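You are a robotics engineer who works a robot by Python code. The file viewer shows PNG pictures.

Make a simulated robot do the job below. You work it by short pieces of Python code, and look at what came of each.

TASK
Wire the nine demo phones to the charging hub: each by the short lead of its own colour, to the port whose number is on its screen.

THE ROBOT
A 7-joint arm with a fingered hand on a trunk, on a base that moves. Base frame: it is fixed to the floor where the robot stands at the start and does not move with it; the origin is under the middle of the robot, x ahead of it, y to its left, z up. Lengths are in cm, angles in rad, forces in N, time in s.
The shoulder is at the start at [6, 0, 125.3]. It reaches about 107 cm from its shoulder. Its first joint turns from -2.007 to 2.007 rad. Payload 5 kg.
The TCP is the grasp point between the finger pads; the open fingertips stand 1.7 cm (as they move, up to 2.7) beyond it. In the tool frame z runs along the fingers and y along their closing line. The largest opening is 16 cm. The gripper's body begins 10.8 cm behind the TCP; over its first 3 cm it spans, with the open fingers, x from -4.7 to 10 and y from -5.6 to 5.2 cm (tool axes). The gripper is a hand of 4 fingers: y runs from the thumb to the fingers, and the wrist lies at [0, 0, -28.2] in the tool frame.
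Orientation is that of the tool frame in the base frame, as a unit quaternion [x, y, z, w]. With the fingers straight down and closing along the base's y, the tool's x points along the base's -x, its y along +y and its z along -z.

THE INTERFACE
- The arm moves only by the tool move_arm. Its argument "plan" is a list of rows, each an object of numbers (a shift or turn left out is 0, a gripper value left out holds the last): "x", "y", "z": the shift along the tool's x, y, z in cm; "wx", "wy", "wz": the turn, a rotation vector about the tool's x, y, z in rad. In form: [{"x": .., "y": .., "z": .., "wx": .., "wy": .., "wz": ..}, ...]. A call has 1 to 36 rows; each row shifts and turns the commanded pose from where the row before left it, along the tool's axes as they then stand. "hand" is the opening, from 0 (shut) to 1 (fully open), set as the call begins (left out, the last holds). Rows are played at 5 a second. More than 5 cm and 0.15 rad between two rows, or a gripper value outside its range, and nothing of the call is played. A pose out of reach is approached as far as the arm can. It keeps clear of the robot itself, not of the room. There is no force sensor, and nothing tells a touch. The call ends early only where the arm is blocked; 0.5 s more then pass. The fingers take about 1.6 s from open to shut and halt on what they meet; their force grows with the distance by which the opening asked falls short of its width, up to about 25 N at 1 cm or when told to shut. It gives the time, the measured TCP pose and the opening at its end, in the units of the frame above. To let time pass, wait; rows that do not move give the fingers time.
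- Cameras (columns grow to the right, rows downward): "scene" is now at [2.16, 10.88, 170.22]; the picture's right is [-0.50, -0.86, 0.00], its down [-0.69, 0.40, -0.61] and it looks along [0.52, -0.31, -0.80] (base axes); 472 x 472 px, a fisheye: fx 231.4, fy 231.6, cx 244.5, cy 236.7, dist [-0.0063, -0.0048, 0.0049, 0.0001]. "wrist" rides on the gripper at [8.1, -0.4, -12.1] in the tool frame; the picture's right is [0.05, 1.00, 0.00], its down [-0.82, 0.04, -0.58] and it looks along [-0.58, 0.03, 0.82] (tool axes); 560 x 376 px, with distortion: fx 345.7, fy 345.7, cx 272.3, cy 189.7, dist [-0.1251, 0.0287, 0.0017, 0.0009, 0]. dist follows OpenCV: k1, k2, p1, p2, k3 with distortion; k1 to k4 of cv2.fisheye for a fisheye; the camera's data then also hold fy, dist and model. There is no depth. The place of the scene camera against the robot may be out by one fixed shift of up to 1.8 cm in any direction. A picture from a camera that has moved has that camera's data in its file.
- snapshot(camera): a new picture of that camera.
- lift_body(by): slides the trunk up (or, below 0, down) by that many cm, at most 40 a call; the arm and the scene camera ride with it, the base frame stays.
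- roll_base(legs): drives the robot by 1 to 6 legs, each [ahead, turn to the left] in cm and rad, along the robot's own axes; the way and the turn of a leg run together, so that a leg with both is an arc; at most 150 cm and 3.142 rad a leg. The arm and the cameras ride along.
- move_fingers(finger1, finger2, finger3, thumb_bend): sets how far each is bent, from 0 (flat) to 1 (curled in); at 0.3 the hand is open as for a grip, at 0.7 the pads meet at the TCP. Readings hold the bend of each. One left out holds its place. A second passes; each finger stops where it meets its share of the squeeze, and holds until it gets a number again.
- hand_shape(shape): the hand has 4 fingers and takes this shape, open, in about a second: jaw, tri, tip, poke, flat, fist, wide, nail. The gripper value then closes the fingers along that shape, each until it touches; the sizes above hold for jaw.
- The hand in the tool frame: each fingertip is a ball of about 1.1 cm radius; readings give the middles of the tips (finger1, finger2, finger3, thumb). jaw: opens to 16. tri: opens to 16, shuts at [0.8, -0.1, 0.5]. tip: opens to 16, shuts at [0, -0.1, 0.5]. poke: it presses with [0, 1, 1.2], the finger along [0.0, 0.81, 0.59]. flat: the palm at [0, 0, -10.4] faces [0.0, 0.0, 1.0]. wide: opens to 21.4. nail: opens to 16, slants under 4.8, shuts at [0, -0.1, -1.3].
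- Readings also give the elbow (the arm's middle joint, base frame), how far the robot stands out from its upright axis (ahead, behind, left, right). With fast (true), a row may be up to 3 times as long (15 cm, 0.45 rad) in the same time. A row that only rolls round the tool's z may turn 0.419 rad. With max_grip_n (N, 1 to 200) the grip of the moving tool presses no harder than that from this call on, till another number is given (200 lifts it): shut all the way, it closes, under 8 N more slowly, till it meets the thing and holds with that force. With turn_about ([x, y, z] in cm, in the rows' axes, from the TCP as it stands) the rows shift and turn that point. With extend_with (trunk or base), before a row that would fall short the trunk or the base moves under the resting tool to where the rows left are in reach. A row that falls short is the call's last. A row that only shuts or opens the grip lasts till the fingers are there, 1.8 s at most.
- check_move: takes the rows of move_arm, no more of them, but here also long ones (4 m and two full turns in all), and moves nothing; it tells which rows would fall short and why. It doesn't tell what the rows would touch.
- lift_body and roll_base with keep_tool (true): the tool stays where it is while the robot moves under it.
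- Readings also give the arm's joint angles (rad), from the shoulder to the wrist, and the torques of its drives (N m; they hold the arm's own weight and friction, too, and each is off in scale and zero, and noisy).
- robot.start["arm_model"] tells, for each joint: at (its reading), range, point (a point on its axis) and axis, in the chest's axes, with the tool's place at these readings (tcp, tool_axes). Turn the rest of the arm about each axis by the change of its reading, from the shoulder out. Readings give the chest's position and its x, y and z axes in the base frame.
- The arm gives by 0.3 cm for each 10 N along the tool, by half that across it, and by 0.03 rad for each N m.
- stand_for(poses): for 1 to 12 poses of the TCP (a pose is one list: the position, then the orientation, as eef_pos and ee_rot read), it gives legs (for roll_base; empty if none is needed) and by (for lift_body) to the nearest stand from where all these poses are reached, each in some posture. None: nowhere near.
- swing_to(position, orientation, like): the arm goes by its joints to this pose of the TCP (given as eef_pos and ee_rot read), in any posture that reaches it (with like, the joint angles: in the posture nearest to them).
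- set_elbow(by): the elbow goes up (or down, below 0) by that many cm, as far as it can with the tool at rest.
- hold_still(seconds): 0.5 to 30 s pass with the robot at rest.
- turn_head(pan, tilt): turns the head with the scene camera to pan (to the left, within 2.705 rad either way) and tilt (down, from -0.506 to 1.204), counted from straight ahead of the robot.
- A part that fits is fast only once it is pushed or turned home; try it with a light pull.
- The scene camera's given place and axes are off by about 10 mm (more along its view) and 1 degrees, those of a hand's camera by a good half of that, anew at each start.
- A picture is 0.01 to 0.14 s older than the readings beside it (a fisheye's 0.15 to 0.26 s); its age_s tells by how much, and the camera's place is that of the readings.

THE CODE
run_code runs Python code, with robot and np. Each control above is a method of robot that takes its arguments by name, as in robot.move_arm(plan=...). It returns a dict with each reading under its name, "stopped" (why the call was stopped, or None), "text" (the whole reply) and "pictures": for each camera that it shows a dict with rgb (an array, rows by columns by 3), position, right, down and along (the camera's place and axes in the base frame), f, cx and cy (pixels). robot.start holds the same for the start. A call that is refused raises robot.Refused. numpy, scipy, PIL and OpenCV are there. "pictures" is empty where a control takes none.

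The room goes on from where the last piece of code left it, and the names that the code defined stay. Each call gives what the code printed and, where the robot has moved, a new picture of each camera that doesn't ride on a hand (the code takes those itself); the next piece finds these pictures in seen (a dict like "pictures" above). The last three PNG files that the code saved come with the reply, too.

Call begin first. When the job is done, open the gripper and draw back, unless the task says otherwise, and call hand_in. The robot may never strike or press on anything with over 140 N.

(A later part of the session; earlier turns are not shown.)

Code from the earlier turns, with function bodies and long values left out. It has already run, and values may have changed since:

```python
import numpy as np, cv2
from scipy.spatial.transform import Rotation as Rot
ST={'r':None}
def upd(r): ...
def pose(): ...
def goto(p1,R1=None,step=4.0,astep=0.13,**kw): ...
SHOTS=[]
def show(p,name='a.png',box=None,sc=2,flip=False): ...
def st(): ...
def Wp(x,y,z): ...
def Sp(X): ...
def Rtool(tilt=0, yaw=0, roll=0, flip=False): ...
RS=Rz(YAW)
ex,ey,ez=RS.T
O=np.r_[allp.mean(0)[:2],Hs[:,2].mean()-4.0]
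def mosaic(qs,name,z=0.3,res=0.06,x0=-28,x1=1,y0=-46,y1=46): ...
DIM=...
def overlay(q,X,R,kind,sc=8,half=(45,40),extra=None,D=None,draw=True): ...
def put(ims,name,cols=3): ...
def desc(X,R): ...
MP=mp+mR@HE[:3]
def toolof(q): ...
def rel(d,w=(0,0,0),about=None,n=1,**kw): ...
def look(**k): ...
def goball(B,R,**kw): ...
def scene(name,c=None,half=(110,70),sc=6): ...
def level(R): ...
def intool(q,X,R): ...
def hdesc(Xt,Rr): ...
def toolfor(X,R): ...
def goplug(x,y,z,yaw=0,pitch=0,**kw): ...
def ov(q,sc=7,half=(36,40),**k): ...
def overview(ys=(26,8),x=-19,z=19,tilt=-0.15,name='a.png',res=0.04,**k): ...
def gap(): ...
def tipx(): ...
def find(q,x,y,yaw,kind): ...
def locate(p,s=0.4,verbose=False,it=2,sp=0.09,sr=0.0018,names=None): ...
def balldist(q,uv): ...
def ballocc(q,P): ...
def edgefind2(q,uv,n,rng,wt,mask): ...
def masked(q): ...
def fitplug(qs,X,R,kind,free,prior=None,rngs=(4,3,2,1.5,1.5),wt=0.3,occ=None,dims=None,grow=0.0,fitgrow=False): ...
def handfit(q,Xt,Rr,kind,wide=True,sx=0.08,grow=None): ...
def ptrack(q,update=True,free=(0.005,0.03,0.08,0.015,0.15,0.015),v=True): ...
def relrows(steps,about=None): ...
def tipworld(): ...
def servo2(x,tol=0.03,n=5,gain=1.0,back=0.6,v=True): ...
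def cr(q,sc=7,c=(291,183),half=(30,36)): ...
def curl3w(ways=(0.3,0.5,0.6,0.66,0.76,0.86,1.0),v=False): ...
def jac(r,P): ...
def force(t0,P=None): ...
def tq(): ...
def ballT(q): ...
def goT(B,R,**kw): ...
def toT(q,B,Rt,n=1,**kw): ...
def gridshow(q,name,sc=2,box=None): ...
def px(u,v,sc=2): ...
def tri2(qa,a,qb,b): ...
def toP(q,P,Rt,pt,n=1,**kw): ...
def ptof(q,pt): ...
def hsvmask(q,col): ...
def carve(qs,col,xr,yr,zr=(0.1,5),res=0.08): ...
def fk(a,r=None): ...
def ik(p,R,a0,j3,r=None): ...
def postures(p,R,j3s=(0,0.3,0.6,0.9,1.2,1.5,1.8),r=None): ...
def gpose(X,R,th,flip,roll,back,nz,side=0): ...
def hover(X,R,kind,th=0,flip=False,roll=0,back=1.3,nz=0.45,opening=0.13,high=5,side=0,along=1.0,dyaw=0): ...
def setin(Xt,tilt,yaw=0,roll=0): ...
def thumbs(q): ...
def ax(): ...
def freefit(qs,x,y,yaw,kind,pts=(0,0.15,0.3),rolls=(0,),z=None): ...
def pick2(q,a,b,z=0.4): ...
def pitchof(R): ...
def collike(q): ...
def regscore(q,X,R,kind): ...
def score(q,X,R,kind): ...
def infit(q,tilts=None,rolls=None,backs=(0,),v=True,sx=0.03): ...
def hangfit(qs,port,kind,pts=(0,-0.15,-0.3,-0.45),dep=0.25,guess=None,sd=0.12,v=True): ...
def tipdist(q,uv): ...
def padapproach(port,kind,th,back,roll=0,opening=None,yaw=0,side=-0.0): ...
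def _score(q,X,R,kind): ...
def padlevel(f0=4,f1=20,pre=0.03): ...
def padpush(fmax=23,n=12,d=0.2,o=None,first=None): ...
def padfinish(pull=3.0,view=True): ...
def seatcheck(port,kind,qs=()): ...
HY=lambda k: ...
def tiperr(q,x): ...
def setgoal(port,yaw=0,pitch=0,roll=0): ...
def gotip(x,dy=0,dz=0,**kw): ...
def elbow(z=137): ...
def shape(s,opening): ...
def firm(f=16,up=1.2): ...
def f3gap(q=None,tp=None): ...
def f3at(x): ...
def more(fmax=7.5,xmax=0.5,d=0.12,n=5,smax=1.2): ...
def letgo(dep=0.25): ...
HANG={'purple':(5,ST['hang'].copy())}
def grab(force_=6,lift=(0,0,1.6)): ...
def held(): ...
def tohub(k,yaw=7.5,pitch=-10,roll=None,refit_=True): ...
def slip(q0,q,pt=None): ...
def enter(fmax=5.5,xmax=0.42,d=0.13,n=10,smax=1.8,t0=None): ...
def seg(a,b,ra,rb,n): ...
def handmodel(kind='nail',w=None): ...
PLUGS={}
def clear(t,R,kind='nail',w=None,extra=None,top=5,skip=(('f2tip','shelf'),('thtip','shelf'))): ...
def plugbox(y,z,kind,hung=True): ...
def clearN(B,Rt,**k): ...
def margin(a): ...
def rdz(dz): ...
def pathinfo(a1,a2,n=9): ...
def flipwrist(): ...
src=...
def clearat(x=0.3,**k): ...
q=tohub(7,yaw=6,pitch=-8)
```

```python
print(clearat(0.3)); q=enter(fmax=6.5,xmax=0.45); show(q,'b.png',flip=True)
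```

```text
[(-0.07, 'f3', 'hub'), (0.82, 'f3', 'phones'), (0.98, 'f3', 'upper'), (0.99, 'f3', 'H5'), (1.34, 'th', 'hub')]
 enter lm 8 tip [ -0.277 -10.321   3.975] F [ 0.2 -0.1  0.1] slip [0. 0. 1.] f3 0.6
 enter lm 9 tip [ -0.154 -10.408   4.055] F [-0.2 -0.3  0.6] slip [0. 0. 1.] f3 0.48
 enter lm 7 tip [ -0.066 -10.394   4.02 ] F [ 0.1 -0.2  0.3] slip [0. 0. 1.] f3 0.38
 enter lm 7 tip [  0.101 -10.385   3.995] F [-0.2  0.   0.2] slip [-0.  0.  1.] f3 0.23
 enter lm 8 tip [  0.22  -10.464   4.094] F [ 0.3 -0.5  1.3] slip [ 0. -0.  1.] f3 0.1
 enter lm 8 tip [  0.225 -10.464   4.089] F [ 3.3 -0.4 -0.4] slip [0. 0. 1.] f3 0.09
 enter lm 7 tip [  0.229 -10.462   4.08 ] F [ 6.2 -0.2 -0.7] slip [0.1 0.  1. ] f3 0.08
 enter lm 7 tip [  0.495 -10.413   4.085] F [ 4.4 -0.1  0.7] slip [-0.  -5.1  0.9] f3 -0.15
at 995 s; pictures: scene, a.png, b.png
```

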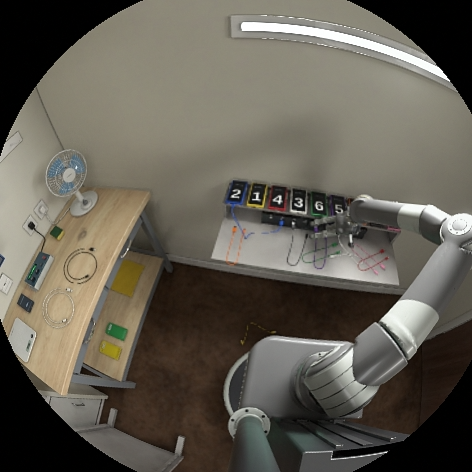

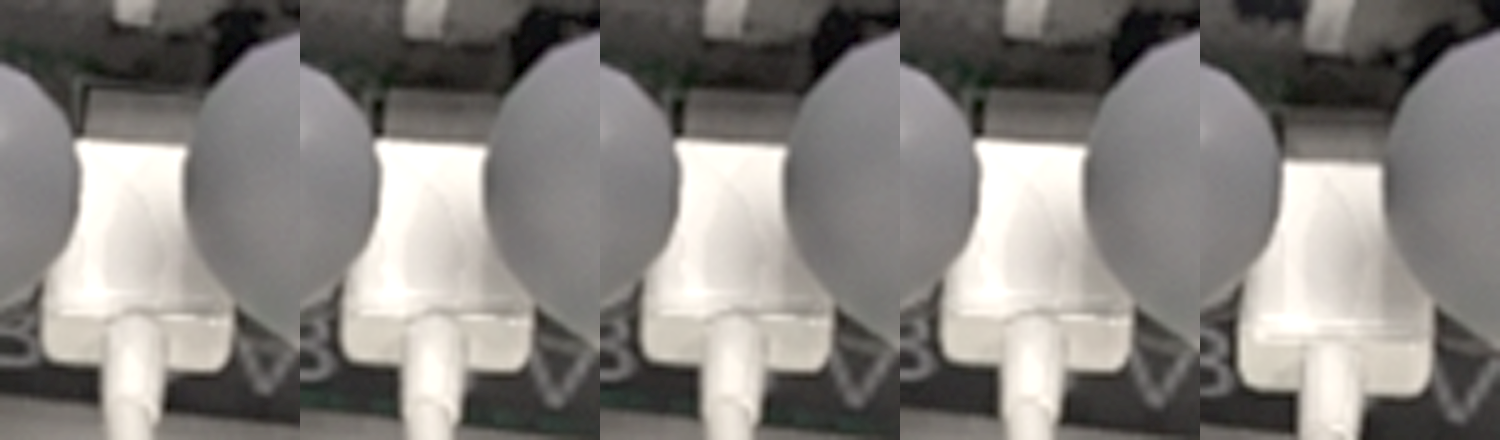

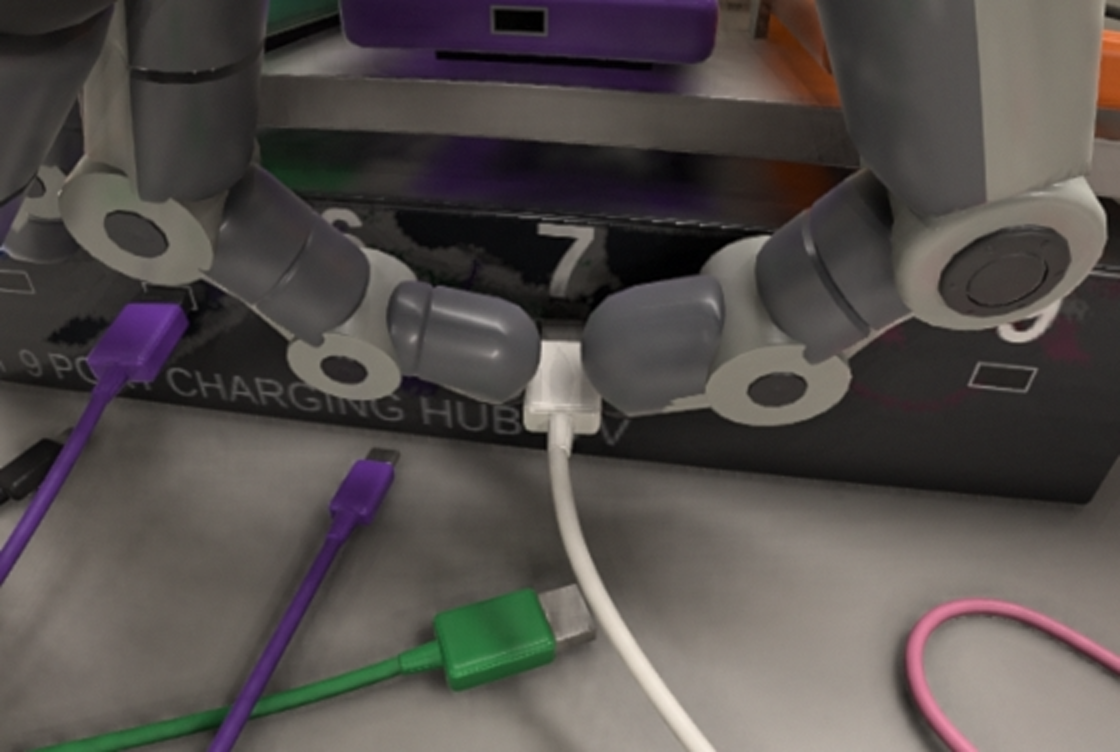

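```python
X,R=letgo(0.23); HANG['white']=(7,ST['hang'].copy()); PLUGS['H7']=plugbox(HY(7),4,'B')
```

```text
hang depth 0.16 pos [ -0.75  -10.437   3.953] yaw 2.1 pitch(down+) -2.8 roll 0.3 3.17
at 998 s; pictures: scene, a.png, b.png
```

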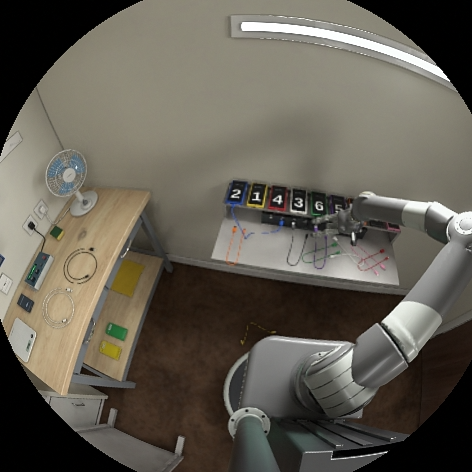

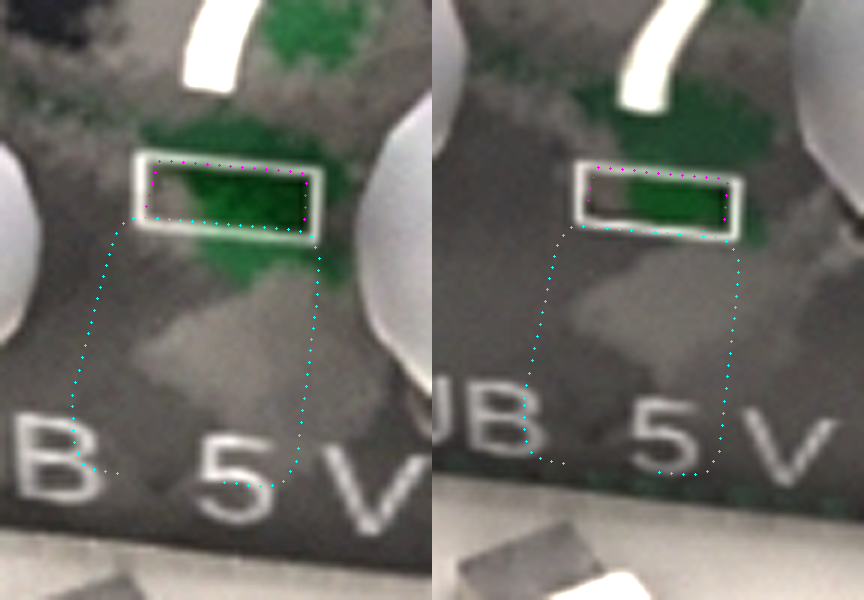

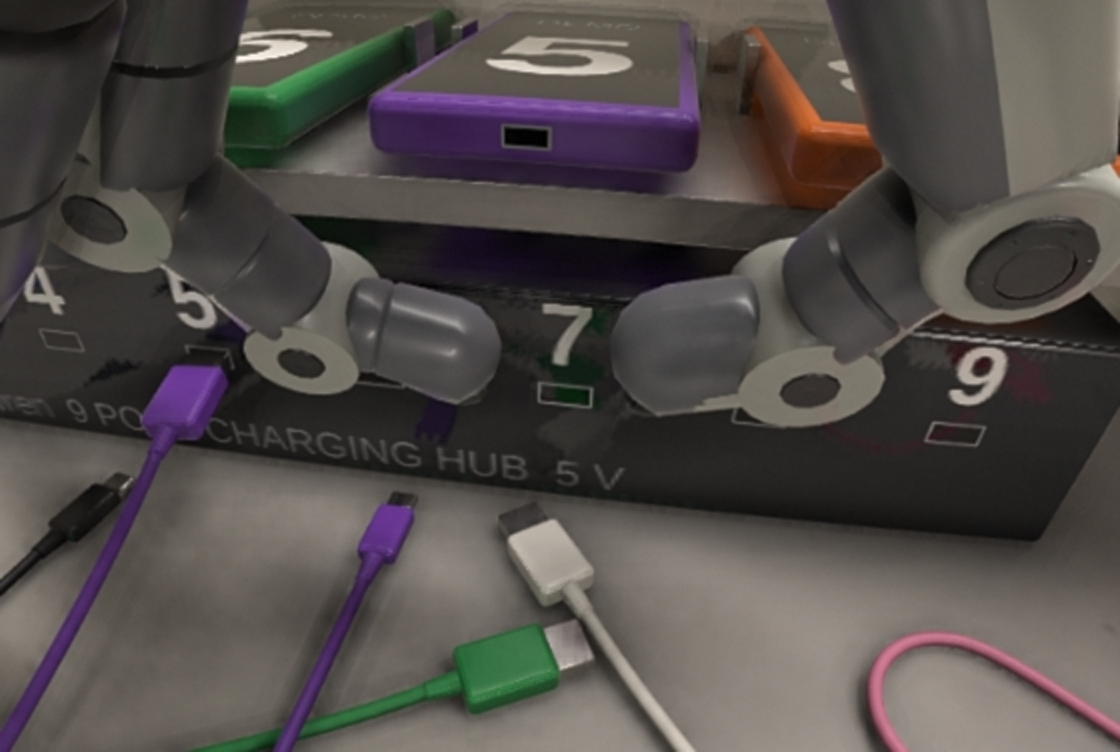

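```python
del HANG['white']; del PLUGS['H7']; q1=ST['q']
x,y,yw=pick2(q1,(568,593),(535,528)); print(x,y,yw)
goball(Wp(-9,-13,10),Rtool(0,0,0)); q2=look()
Xw,Rw=freefit([q1,q2],x,y,yw,'B',pts=(0,0.1))
put([overlay(k,Xw,Rw,'B',6,(45,40)) for k in (q1,q2)],'a.png'); show(q2,'b.png',flip=True)
goball(Wp(-19,-21,17),Rtool(-0.15,0,0)); q3=look(); mosaic([q3],'c.png',res=0.05,y0=-44,y1=6)
```

```text
-1.5644640719349907 -9.847507607931382 30.702223110625447
free pos [-1.98  -9.82   0.607] yaw 36.6 pitch(down+) 2.2 roll -0.9 6.03
at 1000 s; pictures: scene, a.png, b.png, c.png
```

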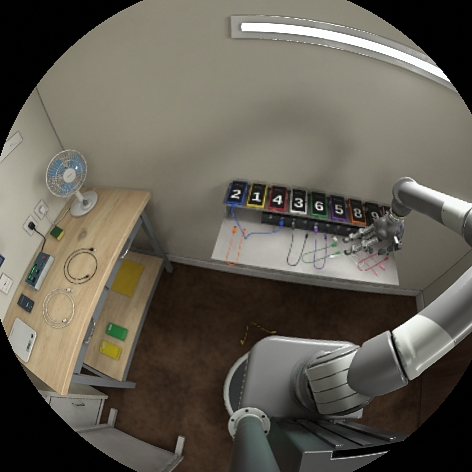

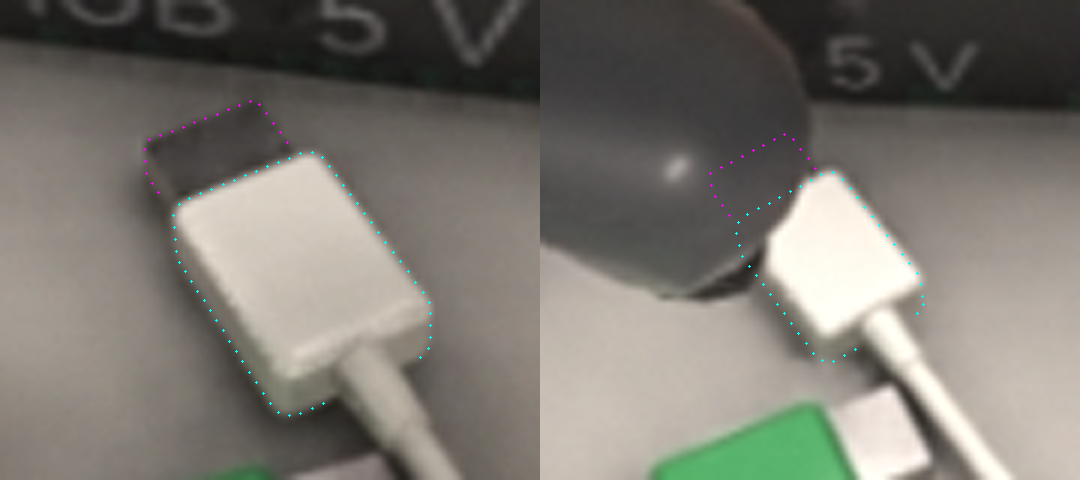

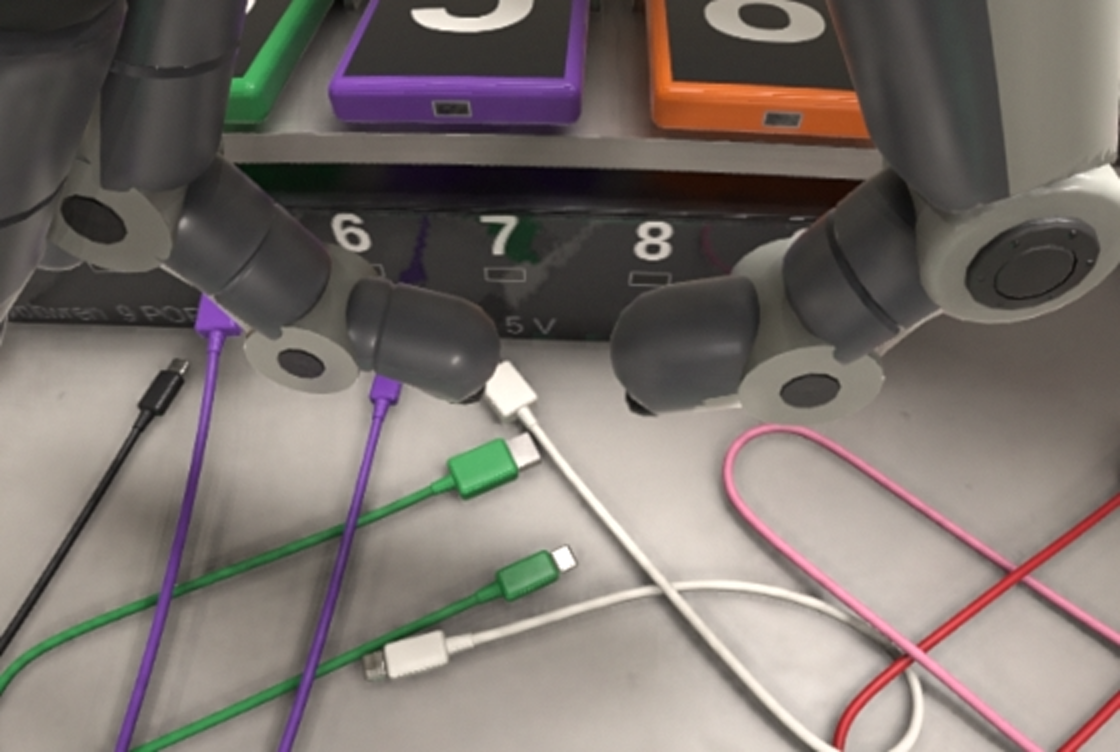

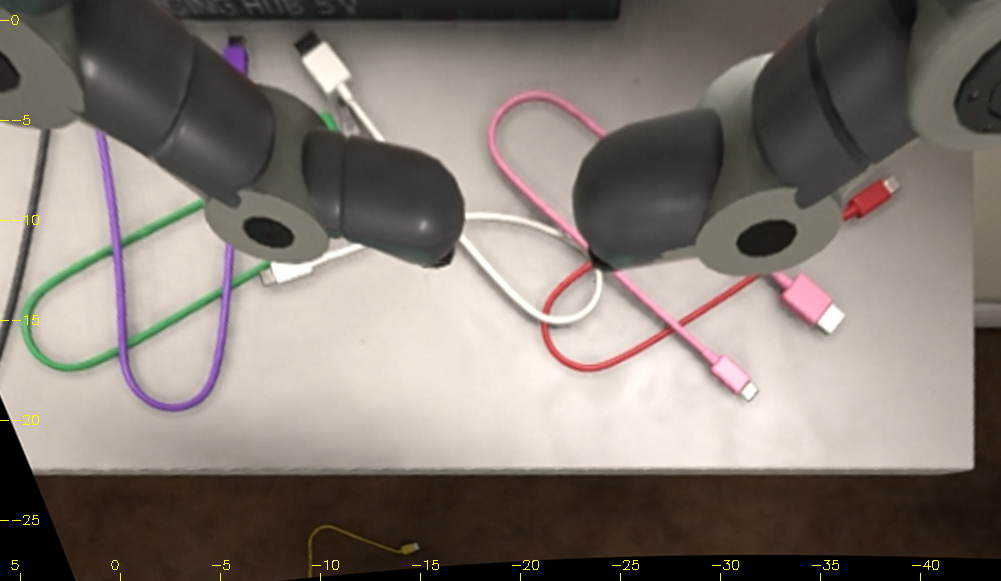

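```python
Xw,Rw=find(q1,-1.8,-9.75,35,'B')
ex={'greenB':((-6.9,-11.3,0),(-4.9,-8.6,0.8)),'purS':((-3.4,-6.4,0),(-1.4,-5.2,0.62)),'pc1':((-6,-0.7,2.2),(-3,0,3.7)),'pc2':((-9,-0.9,1.0),(-6,-0.3,2.6)),'pc3':((-14,-0.9,0),(-9,-0.3,1.0))}
for th,roll,dyaw in ((20,3,-12),(20,4,-16),(24,4,-12),(24,5,-10),(28,5,-10),(28,6,-8),(32,7,-5),(36,8,0)):
    ST['G']=dict(dyaw=dyaw); B,Rt=gpose(Xw,Rw,th,False,roll,1.6,0.5); print(th,roll,dyaw,clearN(B,Rt,extra=ex,top=7))
```

```text
found pos [-1.794 -9.782  0.388] yaw 37.1 pitch(down+) 1.0 roll 0.1 6.33
20 3 -12 [(-0.66, 'f1', 'pc3'), (-0.36, 'f3', 'pc1'), (-0.04, 'th', 'hub'), (-0.02, 'f2tip', 'greenB'), (0.34, 'f1', 'shelf'), (0.46, 'thtip', 'hub'), (0.7, 'f3', 'pc2')]
20 4 -16 [(-0.44, 'f1', 'pc3'), (-0.14, 'f3', 'pc1'), (0.09, 'f2tip', 'greenB'), (0.44, 'th', 'hub'), (0.5, 'f1', 'pc2'), (0.56, 'f1', 'shelf'), (0.76, 'thtip', 'hub')]
24 4 -12 [(-0.67, 'f1', 'pc3'), (-0.16, 'f3', 'pc1'), (-0.05, 'f2tip', 'greenB'), (0.24, 'th', 'hub'), (0.33, 'f1', 'shelf'), (0.57, 'thtip', 'hub'), (0.73, 'th', 'shelf')]
24 5 -10 [(-0.36, 'f1', 'pc3'), (-0.05, 'th', 'hub'), (-0.04, 'f2tip', 'greenB'), (0.1, 'f3', 'pc1'), (0.4, 'thtip', 'hub'), (0.54, 'f1', 'shelf'), (0.65, 'th', 'shelf')]
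28 5 -10 [(-0.56, 'f1', 'pc3'), (-0.1, 'f2tip', 'greenB'), (0.26, 'th', 'hub'), (0.29, 'f3', 'pc1'), (0.32, 'f1', 'shelf'), (0.52, 'thtip', 'hub'), (0.59, 'th', 'shelf')]
28 6 -8 [(-0.18, 'f1', 'pc3'), (-0.08, 'f2tip', 'greenB'), (-0.04, 'th', 'hub'), (0.35, 'thtip', 'hub'), (0.51, 'f3', 'pc1'), (0.51, 'th', 'shelf'), (0.53, 'f1', 'shelf')]
32 7 -5 [(-0.19, 'th', 'hub'), (-0.13, 'f2tip', 'greenB'), (0.19, 'f1', 'pc3'), (0.21, 'thtip', 'hub'), (0.36, 'th', 'shelf'), (0.52, 'f1', 'shelf'), (0.94, 'f2', 'greenB')]
36 8 0 [(-0.63, 'th', 'hub'), (-0.16, 'f2tip', 'greenB'), (-0.09, 'thtip', 'hub'), (0.2, 'th', 'shelf'), (0.51, 'f1', 'shelf'), (0.79, 'f2', 'greenB'), (0.95, 'f1', 'pc3')]
at 1000 s; pictures: none, as the robot has not moved
```

```python
goball(Wp(-13,-13,12),Rtool(0,0,0)); upd(robot.hand_shape(shape='poke')); qp=look(); print(ST['r']['fingertips'],ST['r']['bend']); gridshow(qp,'a.png'); scene('c.png')
```

```text
[[2.92, 1.24, -3.79], [0.05, 1.46, -3.31], [-3.04, 1.14, -3.81], [0.01, 0.39, 0.45]] [0.81, 0.78, 0.81, 0.84]
at 1003 s; pictures: scene, a.png, c.png
```

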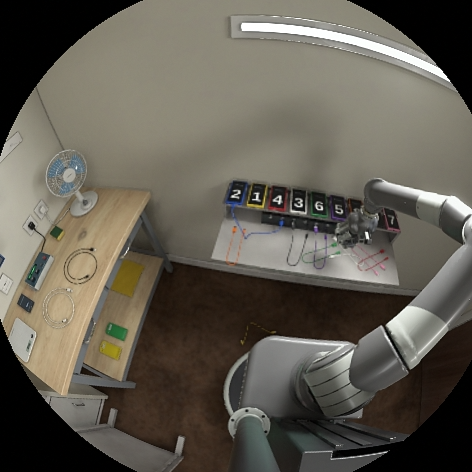

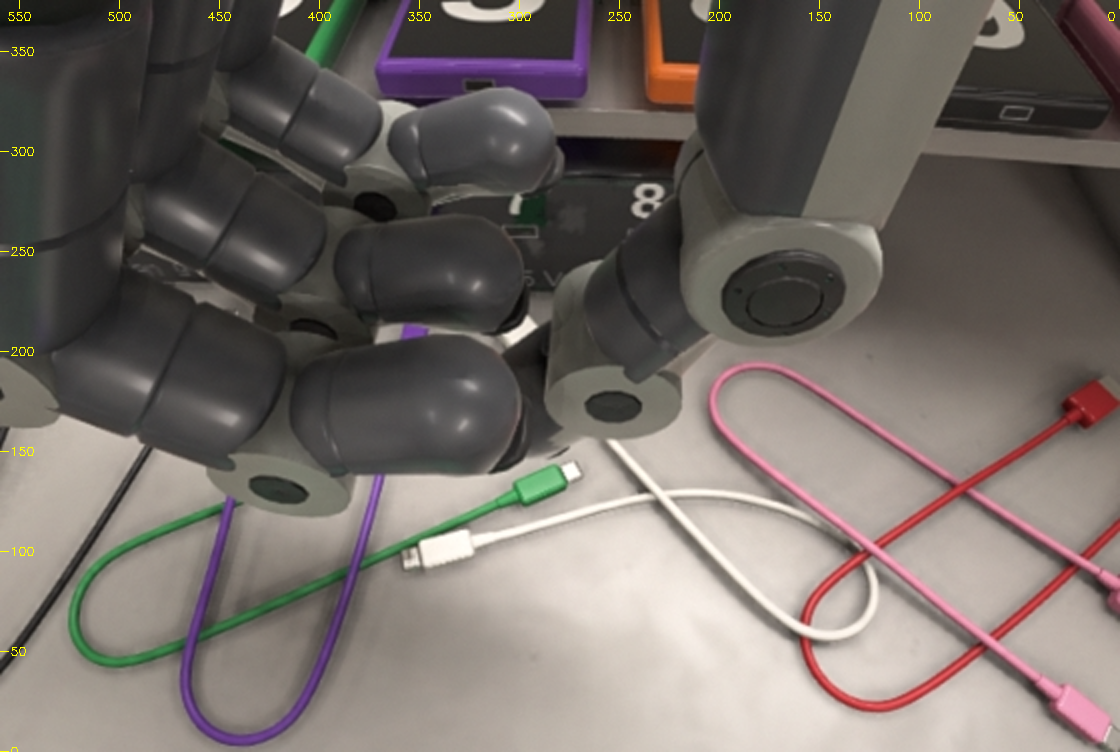

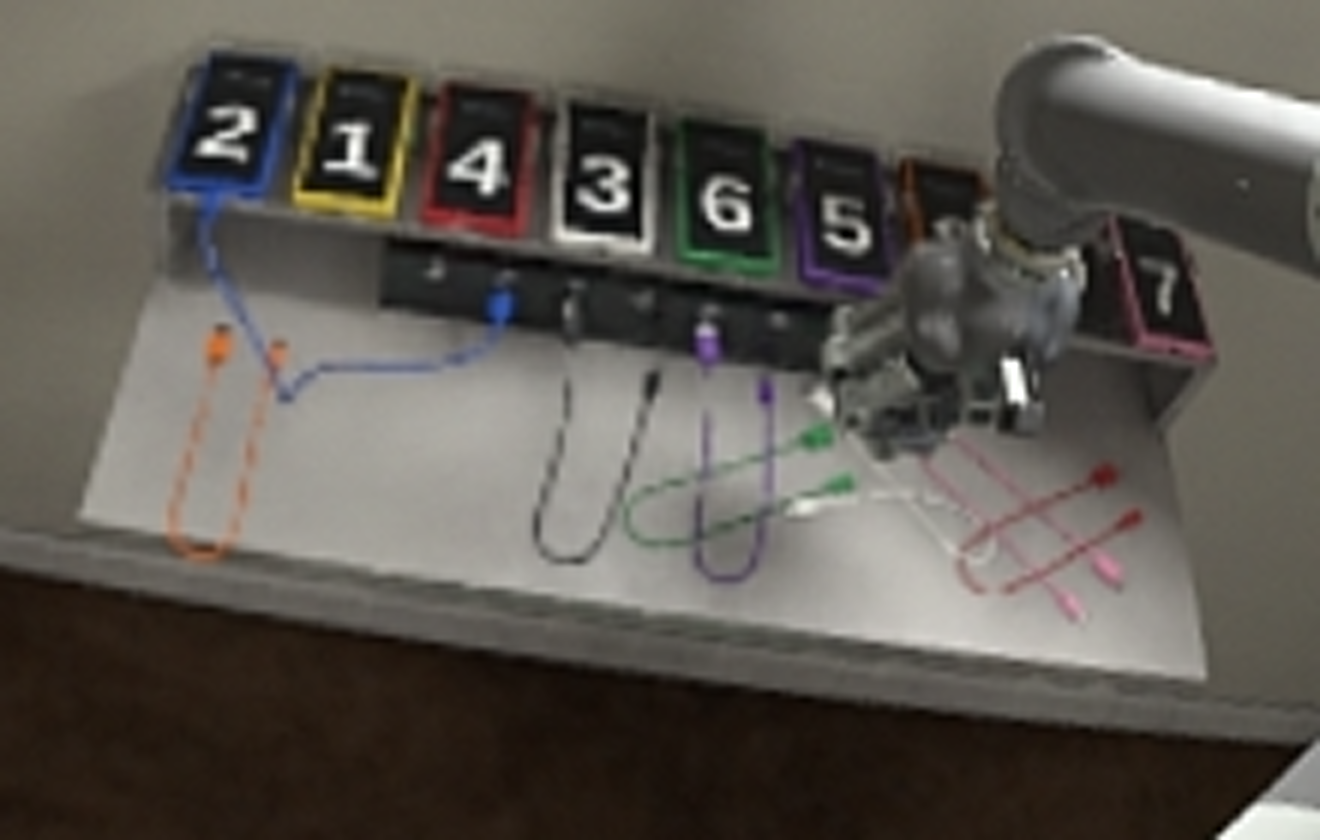

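```python
src='''
PB=np.array([0,0.39,0.45])
def pegdown(x,y,th=25,yaw=0,roll=0,h=1.72,high=5):
    Rt=Rtool(np.radians(th),np.radians(yaw),np.radians(roll)); P=Wp(x,y,h)
    if ST['r']['shape']!='poke': upd(robot.hand_shape(shape='poke'))
    goto(P+[0,0,high]-Rt@PB-ex_*1.0,Rt); goto(P+[0,0,1.4]-Rt@PB,Rt,step=2); q=look(); t0=ST['t0']=tq()
    toP(q,P+[0,0,0.3],Rt,PB,n=2); q=look(); print(' peg',q['nlm'],Sp(ptof(q,PB)[0]),force(t0).round(1))
    toP(q,P,Rt,PB); q=look(); F=force(t0); print(' peg',q['nlm'],Sp(ptof(q,PB)[0]),F.round(1))
    if F[2]<-2: rel((0,0,-F[2]/33+0.03)); q=look(); print(' peg',q['nlm'],Sp(ptof(q,PB)[0]),force(t0).round(1))
    return q
def pegmove(dx,dy,step=1.0,dyaw=0):
    rel((dx,dy,0),(0,0,np.radians(dyaw)),about=pose()[0]+pose()[1]@PB,n=max(1,int(np.ceil(np.hypot(dx,dy)/step)))); q=look(); print(' peg',q['nlm'],Sp(ptof(q,PB)[0]),force(ST['t0']).round(1)); return q
ex_=RS[:,0].copy()
'''
open('lib15.py','a').write(src); exec(src)
print(ptof(qp,PB))
q=pegdown(-1.55,-7.55,th=30); show(q,'b.png',flip=True); st()
```

```text
[-12.904 -12.503  11.443]
 peg 2 [-84.484   6.197 -86.816] [ 3.  -0.3 -0.1]
 peg 1 [-84.4     6.305 -86.72 ] [ 8.  -0.9 -1.7]
{'clock': 1006.9, 'eef_pos': [78.42, -25.63, 87.31], 'gripper_width': 0.0, 'bend': [0.81, 0.8, 0.81, 0.35], 'joint angles': [0.939, 1.21, 0.927, 1.88, 1.288, -0.672, 3.018], 'elbow': [37.49, -39.46, 136.02]}
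at 1007 s; pictures: scene, b.png
```

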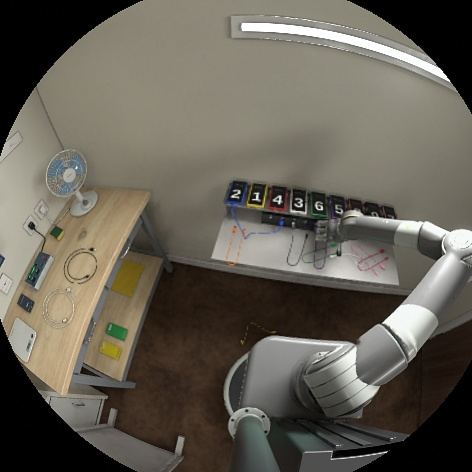

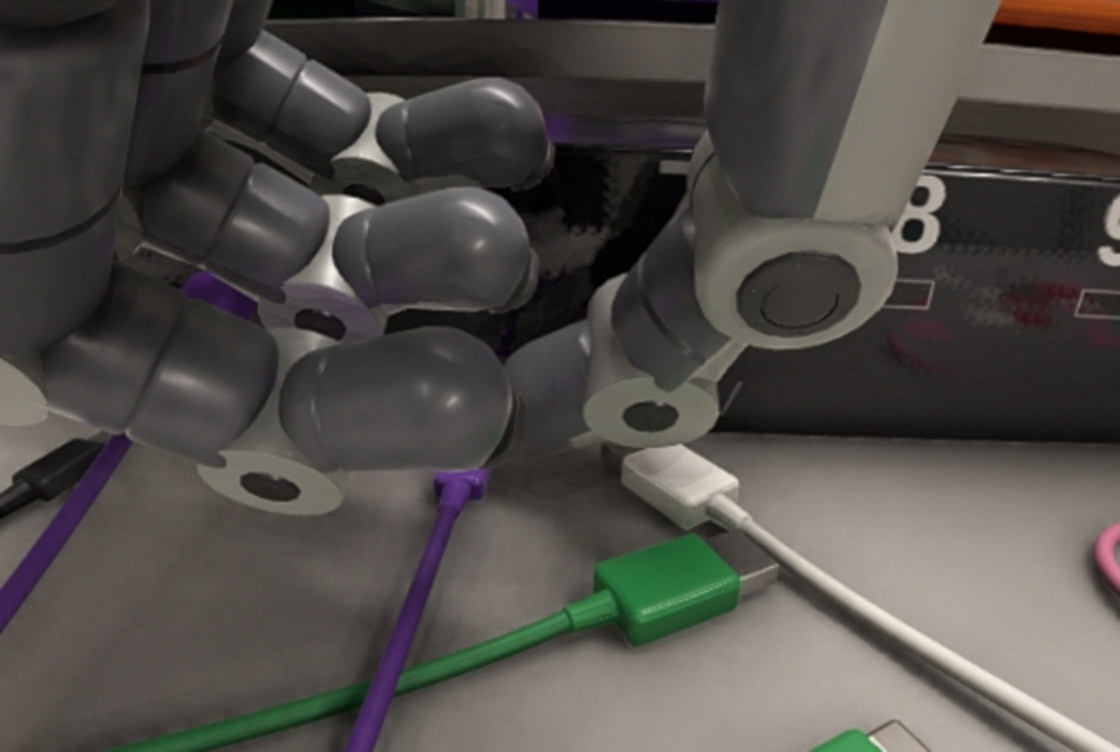

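```python
print(ST['r']['fingertips'],ST['r']['shape'],Sp(ptof(q,PB)),Sp(pose()[0]+pose()[1]@PB),desc(*toolof(q)))
for k in SHOTS[-3:]: print(k['r']['fingertips'],k['r']['bend'],k['r']['joint angles'],k['r']['joint torques'],Sp(k['tcp']+k['Rt']@PB))
rel((-1.2,0,1.0),n=2); q=look(); print(force(ST['t0']).round(1),ST['r']['fingertips'],Sp(ptof(q,PB)),q['nlm']); st(); show(q,'b.png',flip=True)
```

```text
[[2.97, 1.39, -3.99], [-0.08, 1.38, -3.89], [-2.97, 1.35, -4.06], [-0.03, 0.06, 0.4]] poke [-83.705   0.592 -83.17 ] [-1.76  -7.39   1.893] pos [-1.916 -7.837  2.248] yaw -180.0 pitch(down+) 30.2 roll 179.8
[[2.97, 1.39, -3.99], [-0.08, 1.38, -3.89], [-2.97, 1.35, -4.06], [-0.03, 0.06, 0.4]] [0.81, 0.8, 0.81, 0.35] [0.942, 1.176, 0.937, 1.894, 1.319, -0.67, 3.009] [0.14, -22.77, 9.33, -4.23, -0.49, 0.3, -0.2] [-1.584 -7.34   3.112]
[[2.97, 1.39, -3.99], [-0.08, 1.38, -3.89], [-2.97, 1.35, -4.06], [-0.03, 0.06, 0.4]] [0.81, 0.8, 0.81, 0.35] [0.946, 1.206, 0.932, 1.888, 1.279, -0.675, 3.021] [-0.49, -23.65, 10.21, -6.11, -0.69, 0.19, 0.07] [-1.775 -7.594  2.082]
[[2.97, 1.39, -3.99], [-0.08, 1.38, -3.89], [-2.97, 1.35, -4.06], [-0.03, 0.06, 0.4]] [0.81, 0.8, 0.81, 0.35] [0.939, 1.21, 0.927, 1.88, 1.288, -0.672, 3.018] [0.19, -23.68, 11.22, -8.39, -1.14, 0.28, 0.24] [-1.76  -7.39   1.893]
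[-2.5  0.3  3.1] [[2.97, 1.39, -3.99], [-0.08, 1.38, -3.89], [-3.01, 1.5, -3.93], [-0.03, 0.06, 0.4]] [-84.422   0.278 -82.315] 3
{'clock': 1007.7, 'eef_pos': [77.66, -25.87, 88.05], 'gripper_width': 0.0, 'bend': [0.81, 0.8, 0.8, 0.35], 'joint angles': [0.976, 1.208, 0.972, 1.911, 1.326, -0.73, 3.009], 'elbow': [36.52, -40.0, 136.18]}
at 1008 s; pictures: scene, b.png
```

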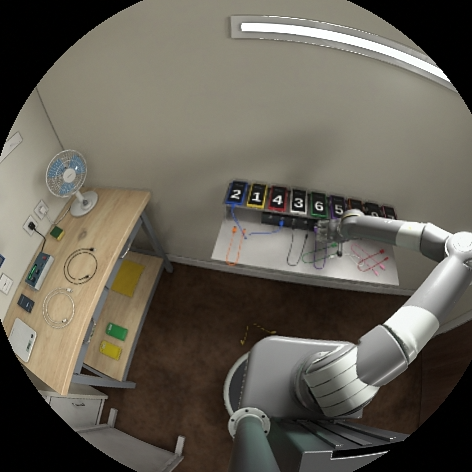

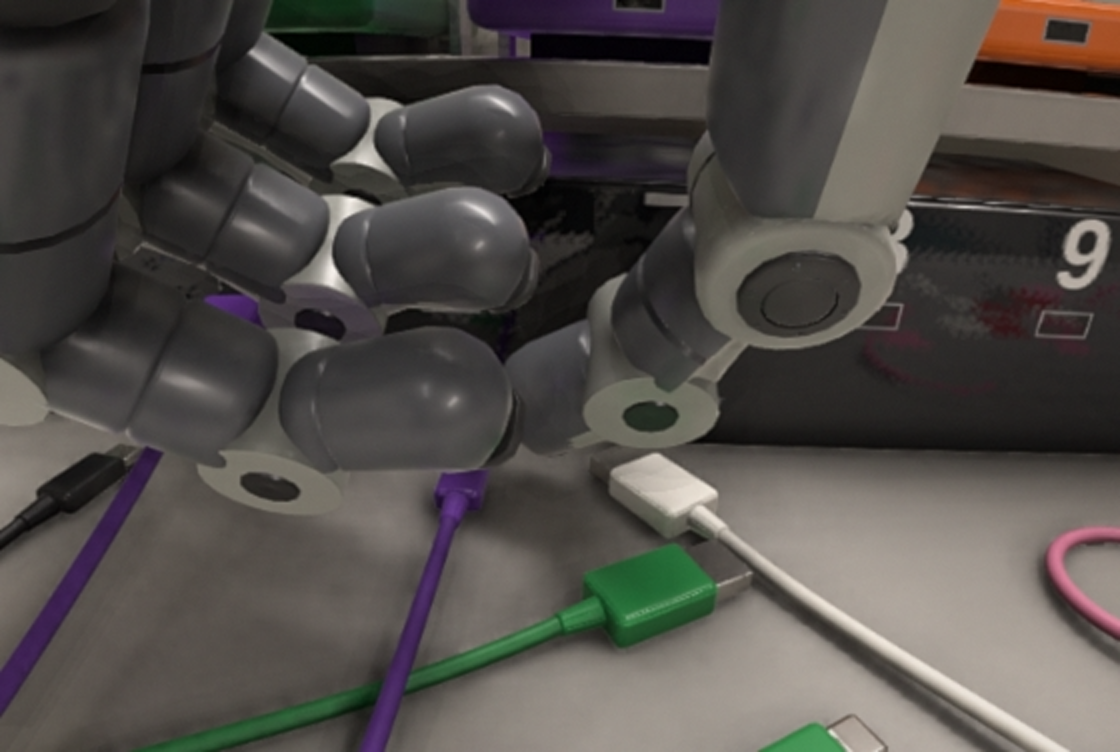

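```python
src='''
PB=np.array([0,0.06,0.4])
def pp(q): return O+RS@ptof(q,PB)
def pegdown(x,y,th=25,yaw=0,roll=0,h=1.72,high=5):
    Rt=Rtool(np.radians(th),np.radians(yaw),np.radians(roll)); P=Wp(x,y,h)
    if ST['r']['shape']!='poke': upd(robot.hand_shape(shape='poke')); upd(robot.hold_still(seconds=1.0))
    if high: goto(P+[0,0,high]-Rt@PB-ex_*1.0,Rt)
    goto(P+[0,0,1.6]-Rt@PB-ex_*0.6,Rt,step=2); q=look(); t0=ST['t0']=tq()
    for dz,n in ((0.35,2),(0,1)):
        t,Rc=toolof(q); rel((P+[0,0,dz]-(t+Rc@PB))@RS,RS.T@Rot.from_matrix(Rt@Rc.T).as_rotvec(),about=pose()[0]+pose()[1]@PB,n=n); q=look(); F=force(t0); print(' peg',q['nlm'],ptof(q,PB),F.round(1))
    if F[2]<-2: rel((0,0,-F[2]/33+0.03)); q=look(); print(' peg',q['nlm'],ptof(q,PB),force(t0).round(1))
    return q
def pegmove(dx,dy,step=1.0,dyaw=0):
    rel((dx,dy,0),(0,0,np.radians(dyaw)),about=pose()[0]+pose()[1]@PB,n=max(1,int(np.ceil(np.hypot(dx,dy)/step)))); q=look(); print(' peg',q['nlm'],ptof(q,PB),force(ST['t0']).round(1)); return q
'''
open('lib15.py','a').write(src); exec(src)
print(ptof(q,PB))
rel((-1,0,1.5),n=1)
q=pegdown(-2.2,-7.6,th=27,yaw=20,high=0); show(q,'b.png',flip=True); st()
```

```text
[-2.469 -8.     2.758]
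 peg 4 [-2.268 -7.606  2.055] [-0.3  0.1  0.3]
 peg 5 [-2.217 -7.689  1.768] [ 1.   0.4 -1.2]
{'clock': 1011.0, 'eef_pos': [77.95, -25.6, 87.09], 'gripper_width': 0.0, 'bend': [0.81, 0.8, 0.81, 0.35], 'joint angles': [1.009, 1.255, 0.976, 1.796, 1.693, -0.585, 2.201], 'elbow': [35.91, -41.28, 134.75]}
at 1011 s; pictures: scene, b.png
```

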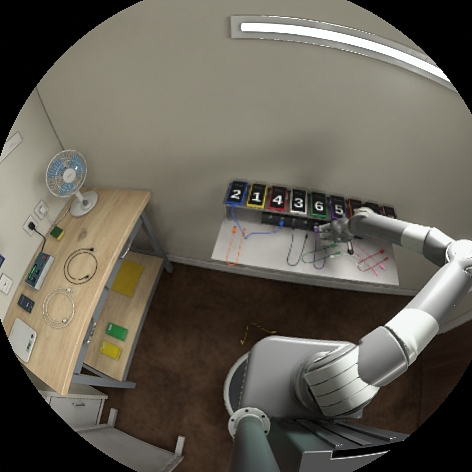

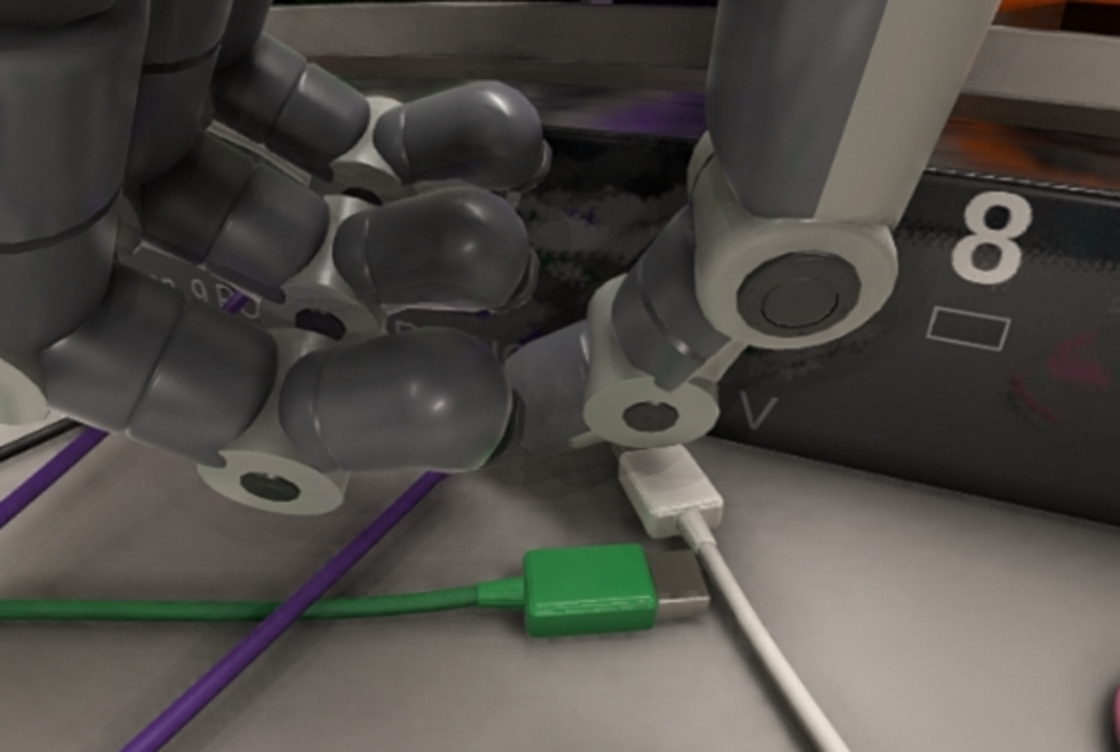

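```python
q1=pegmove(-0.1,-3); q2=pegmove(-0.2,-3); put([k['rgb'][::-1,::-1] for k in (q1,q2)],'a.png')
```

```text
peg 2 [ -2.125 -10.622   1.846] [-0.1  0.6 -0.1]
 peg 2 [ -2.495 -13.717   1.856] [-0.8  0.8  0.9]
at 1013 s; pictures: scene, a.png
```

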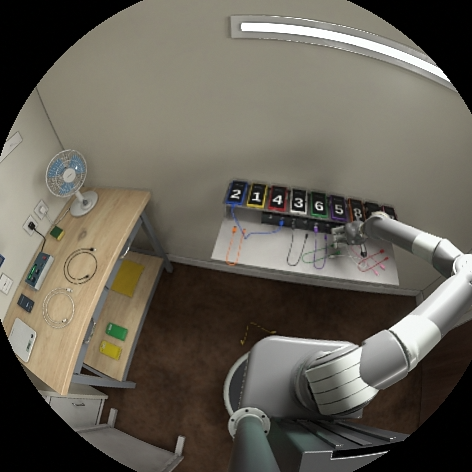

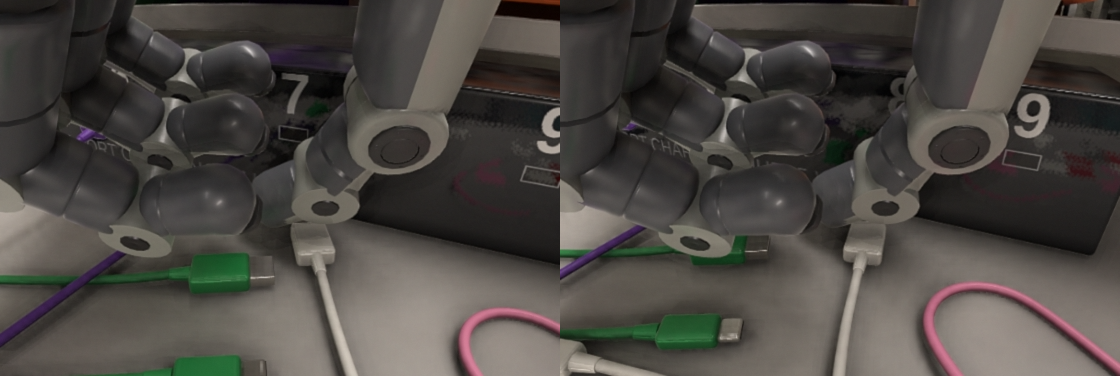

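```python
rel((-0.3,0.3,2.5),n=2); rel((-4,0,5),n=2)
qs=overview(ys=(-8,-26))
```

```text
Traceback (most recent call last):
  File "code195", line 2, in <module>
    qs=overview(ys=(-8,-26))
  File "code43", line 7, in overview
    mosaic(qs,name,res=res,**a); ST['ov']=qs
    ~~~~~~^^^^^^^^^^^^^^^^^^^^^
  File "code14", line 12, in mosaic
    C=Wp((x0+x1)/2,(y0+y1)/2,z); ims=[patch(q,C,-ey,-ex,y1-y0,x1-x0,res,False)[0] for q in qs]
                                                    ^^^
TypeError: bad operand type for unary -: 'dict'
at 1020 s; pictures: scene
```

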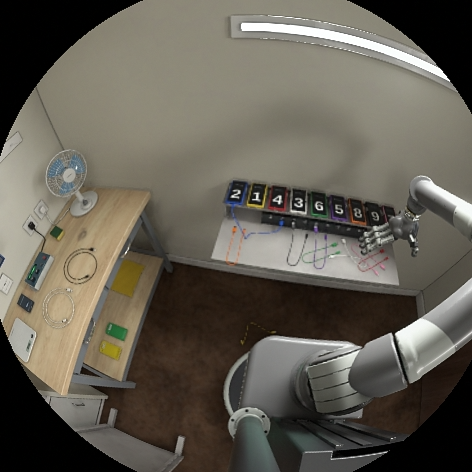

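```python
ex=RS[:,0].copy(); print(ey,RS[:,1]); qs=[locate(p) for p in SHOTS[-2:]]; mosaic(qs,'a.png',res=0.04,y0=-44,y1=12); st()
```

```text
[0.121 0.993 0.   ] [0.121 0.993 0.   ]
{'clock': 1019.5, 'eef_pos': [58.97, -41.68, 103.83], 'gripper_width': 21.35, 'bend': [0.08, 0.08, 0.08, 0.0], 'joint angles': [1.225, 0.899, 1.049, 1.674, 2.726, -1.484, 2.098], 'elbow': [26.99, -38.9, 147.38]}
at 1020 s; pictures: a.png
```

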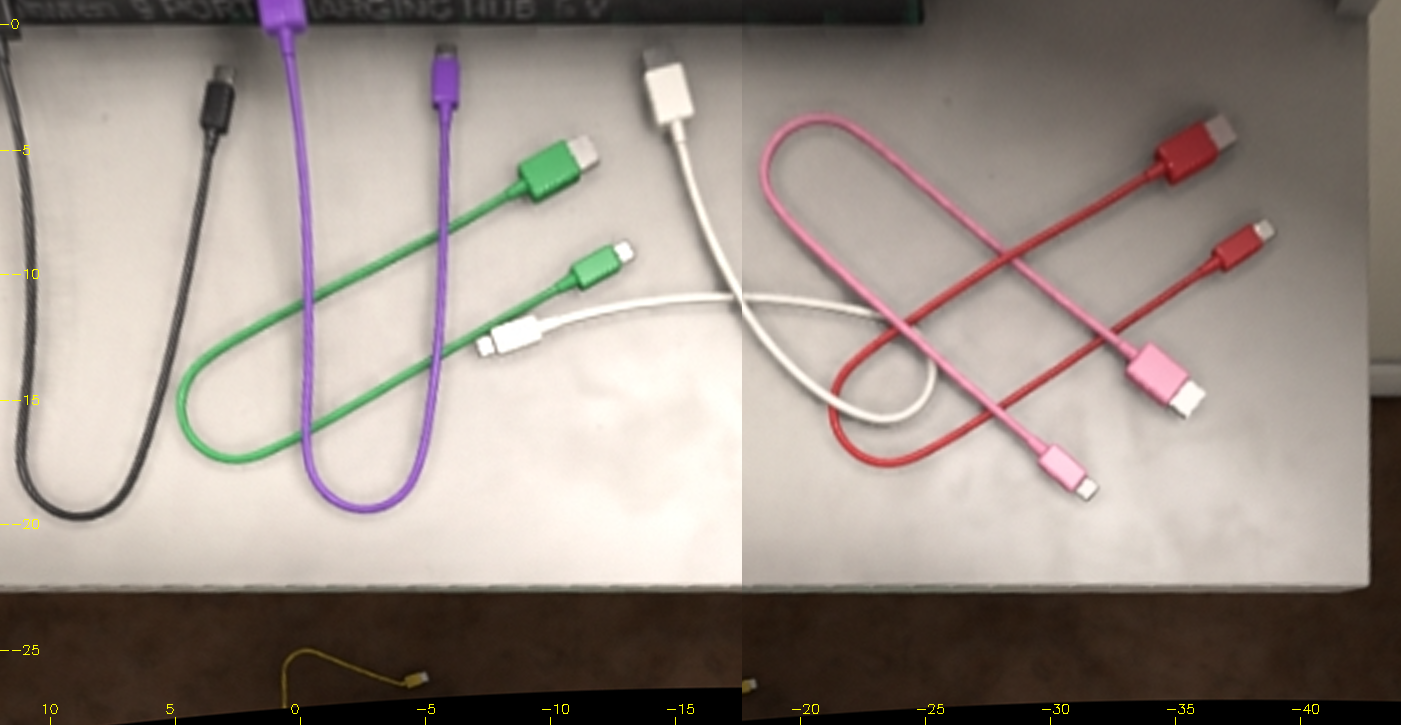

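```python
Xw,Rw=find(qs[0],-1.8,-14.5,10,'B')
for th,roll,dyaw in ((13,0.4,0),(13,0.4,3),(16,1.2,2),(16,1.2,5),(20,2.2,3)):
    ST['G']=dict(dyaw=dyaw); B,Rt=gpose(Xw,Rw,th,False,roll,1.5,0.5); print(th,roll,dyaw,clearN(B,Rt,top=6))
```

```text
found pos [ -1.979 -14.48    0.393] yaw 10.3 pitch(down+) 4.3 roll -0.1 5.81
13 0.4 0 [(0.18, 'f1', 'shelf'), (0.5, 'f3', 'H5'), (1.09, 'palm', 'phones'), (1.14, 'th', 'shelf'), (1.24, 'f2', 'shelf'), (1.53, 'f3', 'shelf')]
13 0.4 3 [(0.18, 'f1', 'shelf'), (0.67, 'f3', 'H5'), (0.92, 'palm', 'phones'), (1.14, 'th', 'shelf'), (1.24, 'f2', 'shelf'), (1.29, 'th', 'hub')]
16 1.2 2 [(0.18, 'f1', 'shelf'), (0.52, 'f3', 'H5'), (1.05, 'th', 'shelf'), (1.28, 'f2', 'shelf'), (1.45, 'palm', 'phones'), (1.66, 'th', 'hub')]
16 1.2 5 [(0.18, 'f1', 'shelf'), (0.9, 'f3', 'H5'), (1.05, 'th', 'shelf'), (1.25, 'palm', 'phones'), (1.28, 'f2', 'shelf'), (1.28, 'th', 'hub')]
20 2.2 3 [(0.17, 'f1', 'shelf'), (0.67, 'f3', 'H5'), (0.93, 'th', 'shelf'), (1.31, 'f2', 'shelf'), (1.78, 'th', 'hub'), (1.78, 'thtip', 'hub')]
at 1020 s; pictures: none, as the robot has not moved
```

```python
src='''
def zpinch():
    G=ST['G']; a=G['Rr'][:,0]; return float(G['Xt'][2]-a[2]*G['Xt'][0]/a[0])
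def zfix(zp):
    """slide the held plug along the camera's ray till its axis is at zp in the pinch"""
    G=ST['G']; z0=zpinch()
    for i in range(4):
        c=G['Xt']+G['Rr'][:,0]*0.2; v=(c-MP)/np.linalg.norm(c-MP); z=zpinch(); G['Xt']=G['Xt']+v*0.01; k=(zpinch()-z)/0.01; G['Xt']=G['Xt']+v*((zp-z)/k-0.01)
    print('  zfix %.2f -> %.2f'%(z0,zpinch()),hdesc(G['Xt'],G['Rr']))
def zgrasp():
    G=ST['G']; q0=G['q'][0]; X=G['X'].copy(); X[2]=O[2]+DIM[G['kind']]['H']/2; Xt,Rr=intool(q0,X,level(G['R'])); a=Rr[:,0]; return float(Xt[2]-a[2]*Xt[0]/a[0])
'''
open('lib15.py','a').write(src); exec(src)
goball(Wp(-12,-15,12),Rtool(np.radians(10),np.radians(10),0)); shape('nail',0.125); elbow(135)
X,R=hover(Xw,Rw,'B',th=13,roll=1.6,back=1.5,nz=0.5,opening=0.125,high=4.5,dyaw=2); st()
```

```text
far  pos [ -1.977 -14.375   0.361] yaw 15.1 pitch(down+) 0.9 roll 0.2 5.96
near pos [ -1.934 -14.379   0.363] yaw 14.7 pitch(down+) 0.6 roll -0.3 6.38
hover lm 15 N [ -3.337 -14.653   1.503] tq [-24.51, 12.44, -1.02, 0.13, 0.4, -0.17] f2 [2.0, -1.25] th [-2.28, -1.35] idle [12.19, -1.28] [12.31, -1.29] w 2.03
{'clock': 1028.7, 'eef_pos': [76.3, -32.34, 86.48], 'gripper_width': 2.03, 'bend': [0.02, 0.71, 0.02, 0.55], 'joint angles': [1.108, 1.545, 1.297, 1.58, 1.925, -1.258, 2.117], 'elbow': [33.08, -43.86, 124.49]}
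at 1029 s; pictures: scene, a.png, b.png
```

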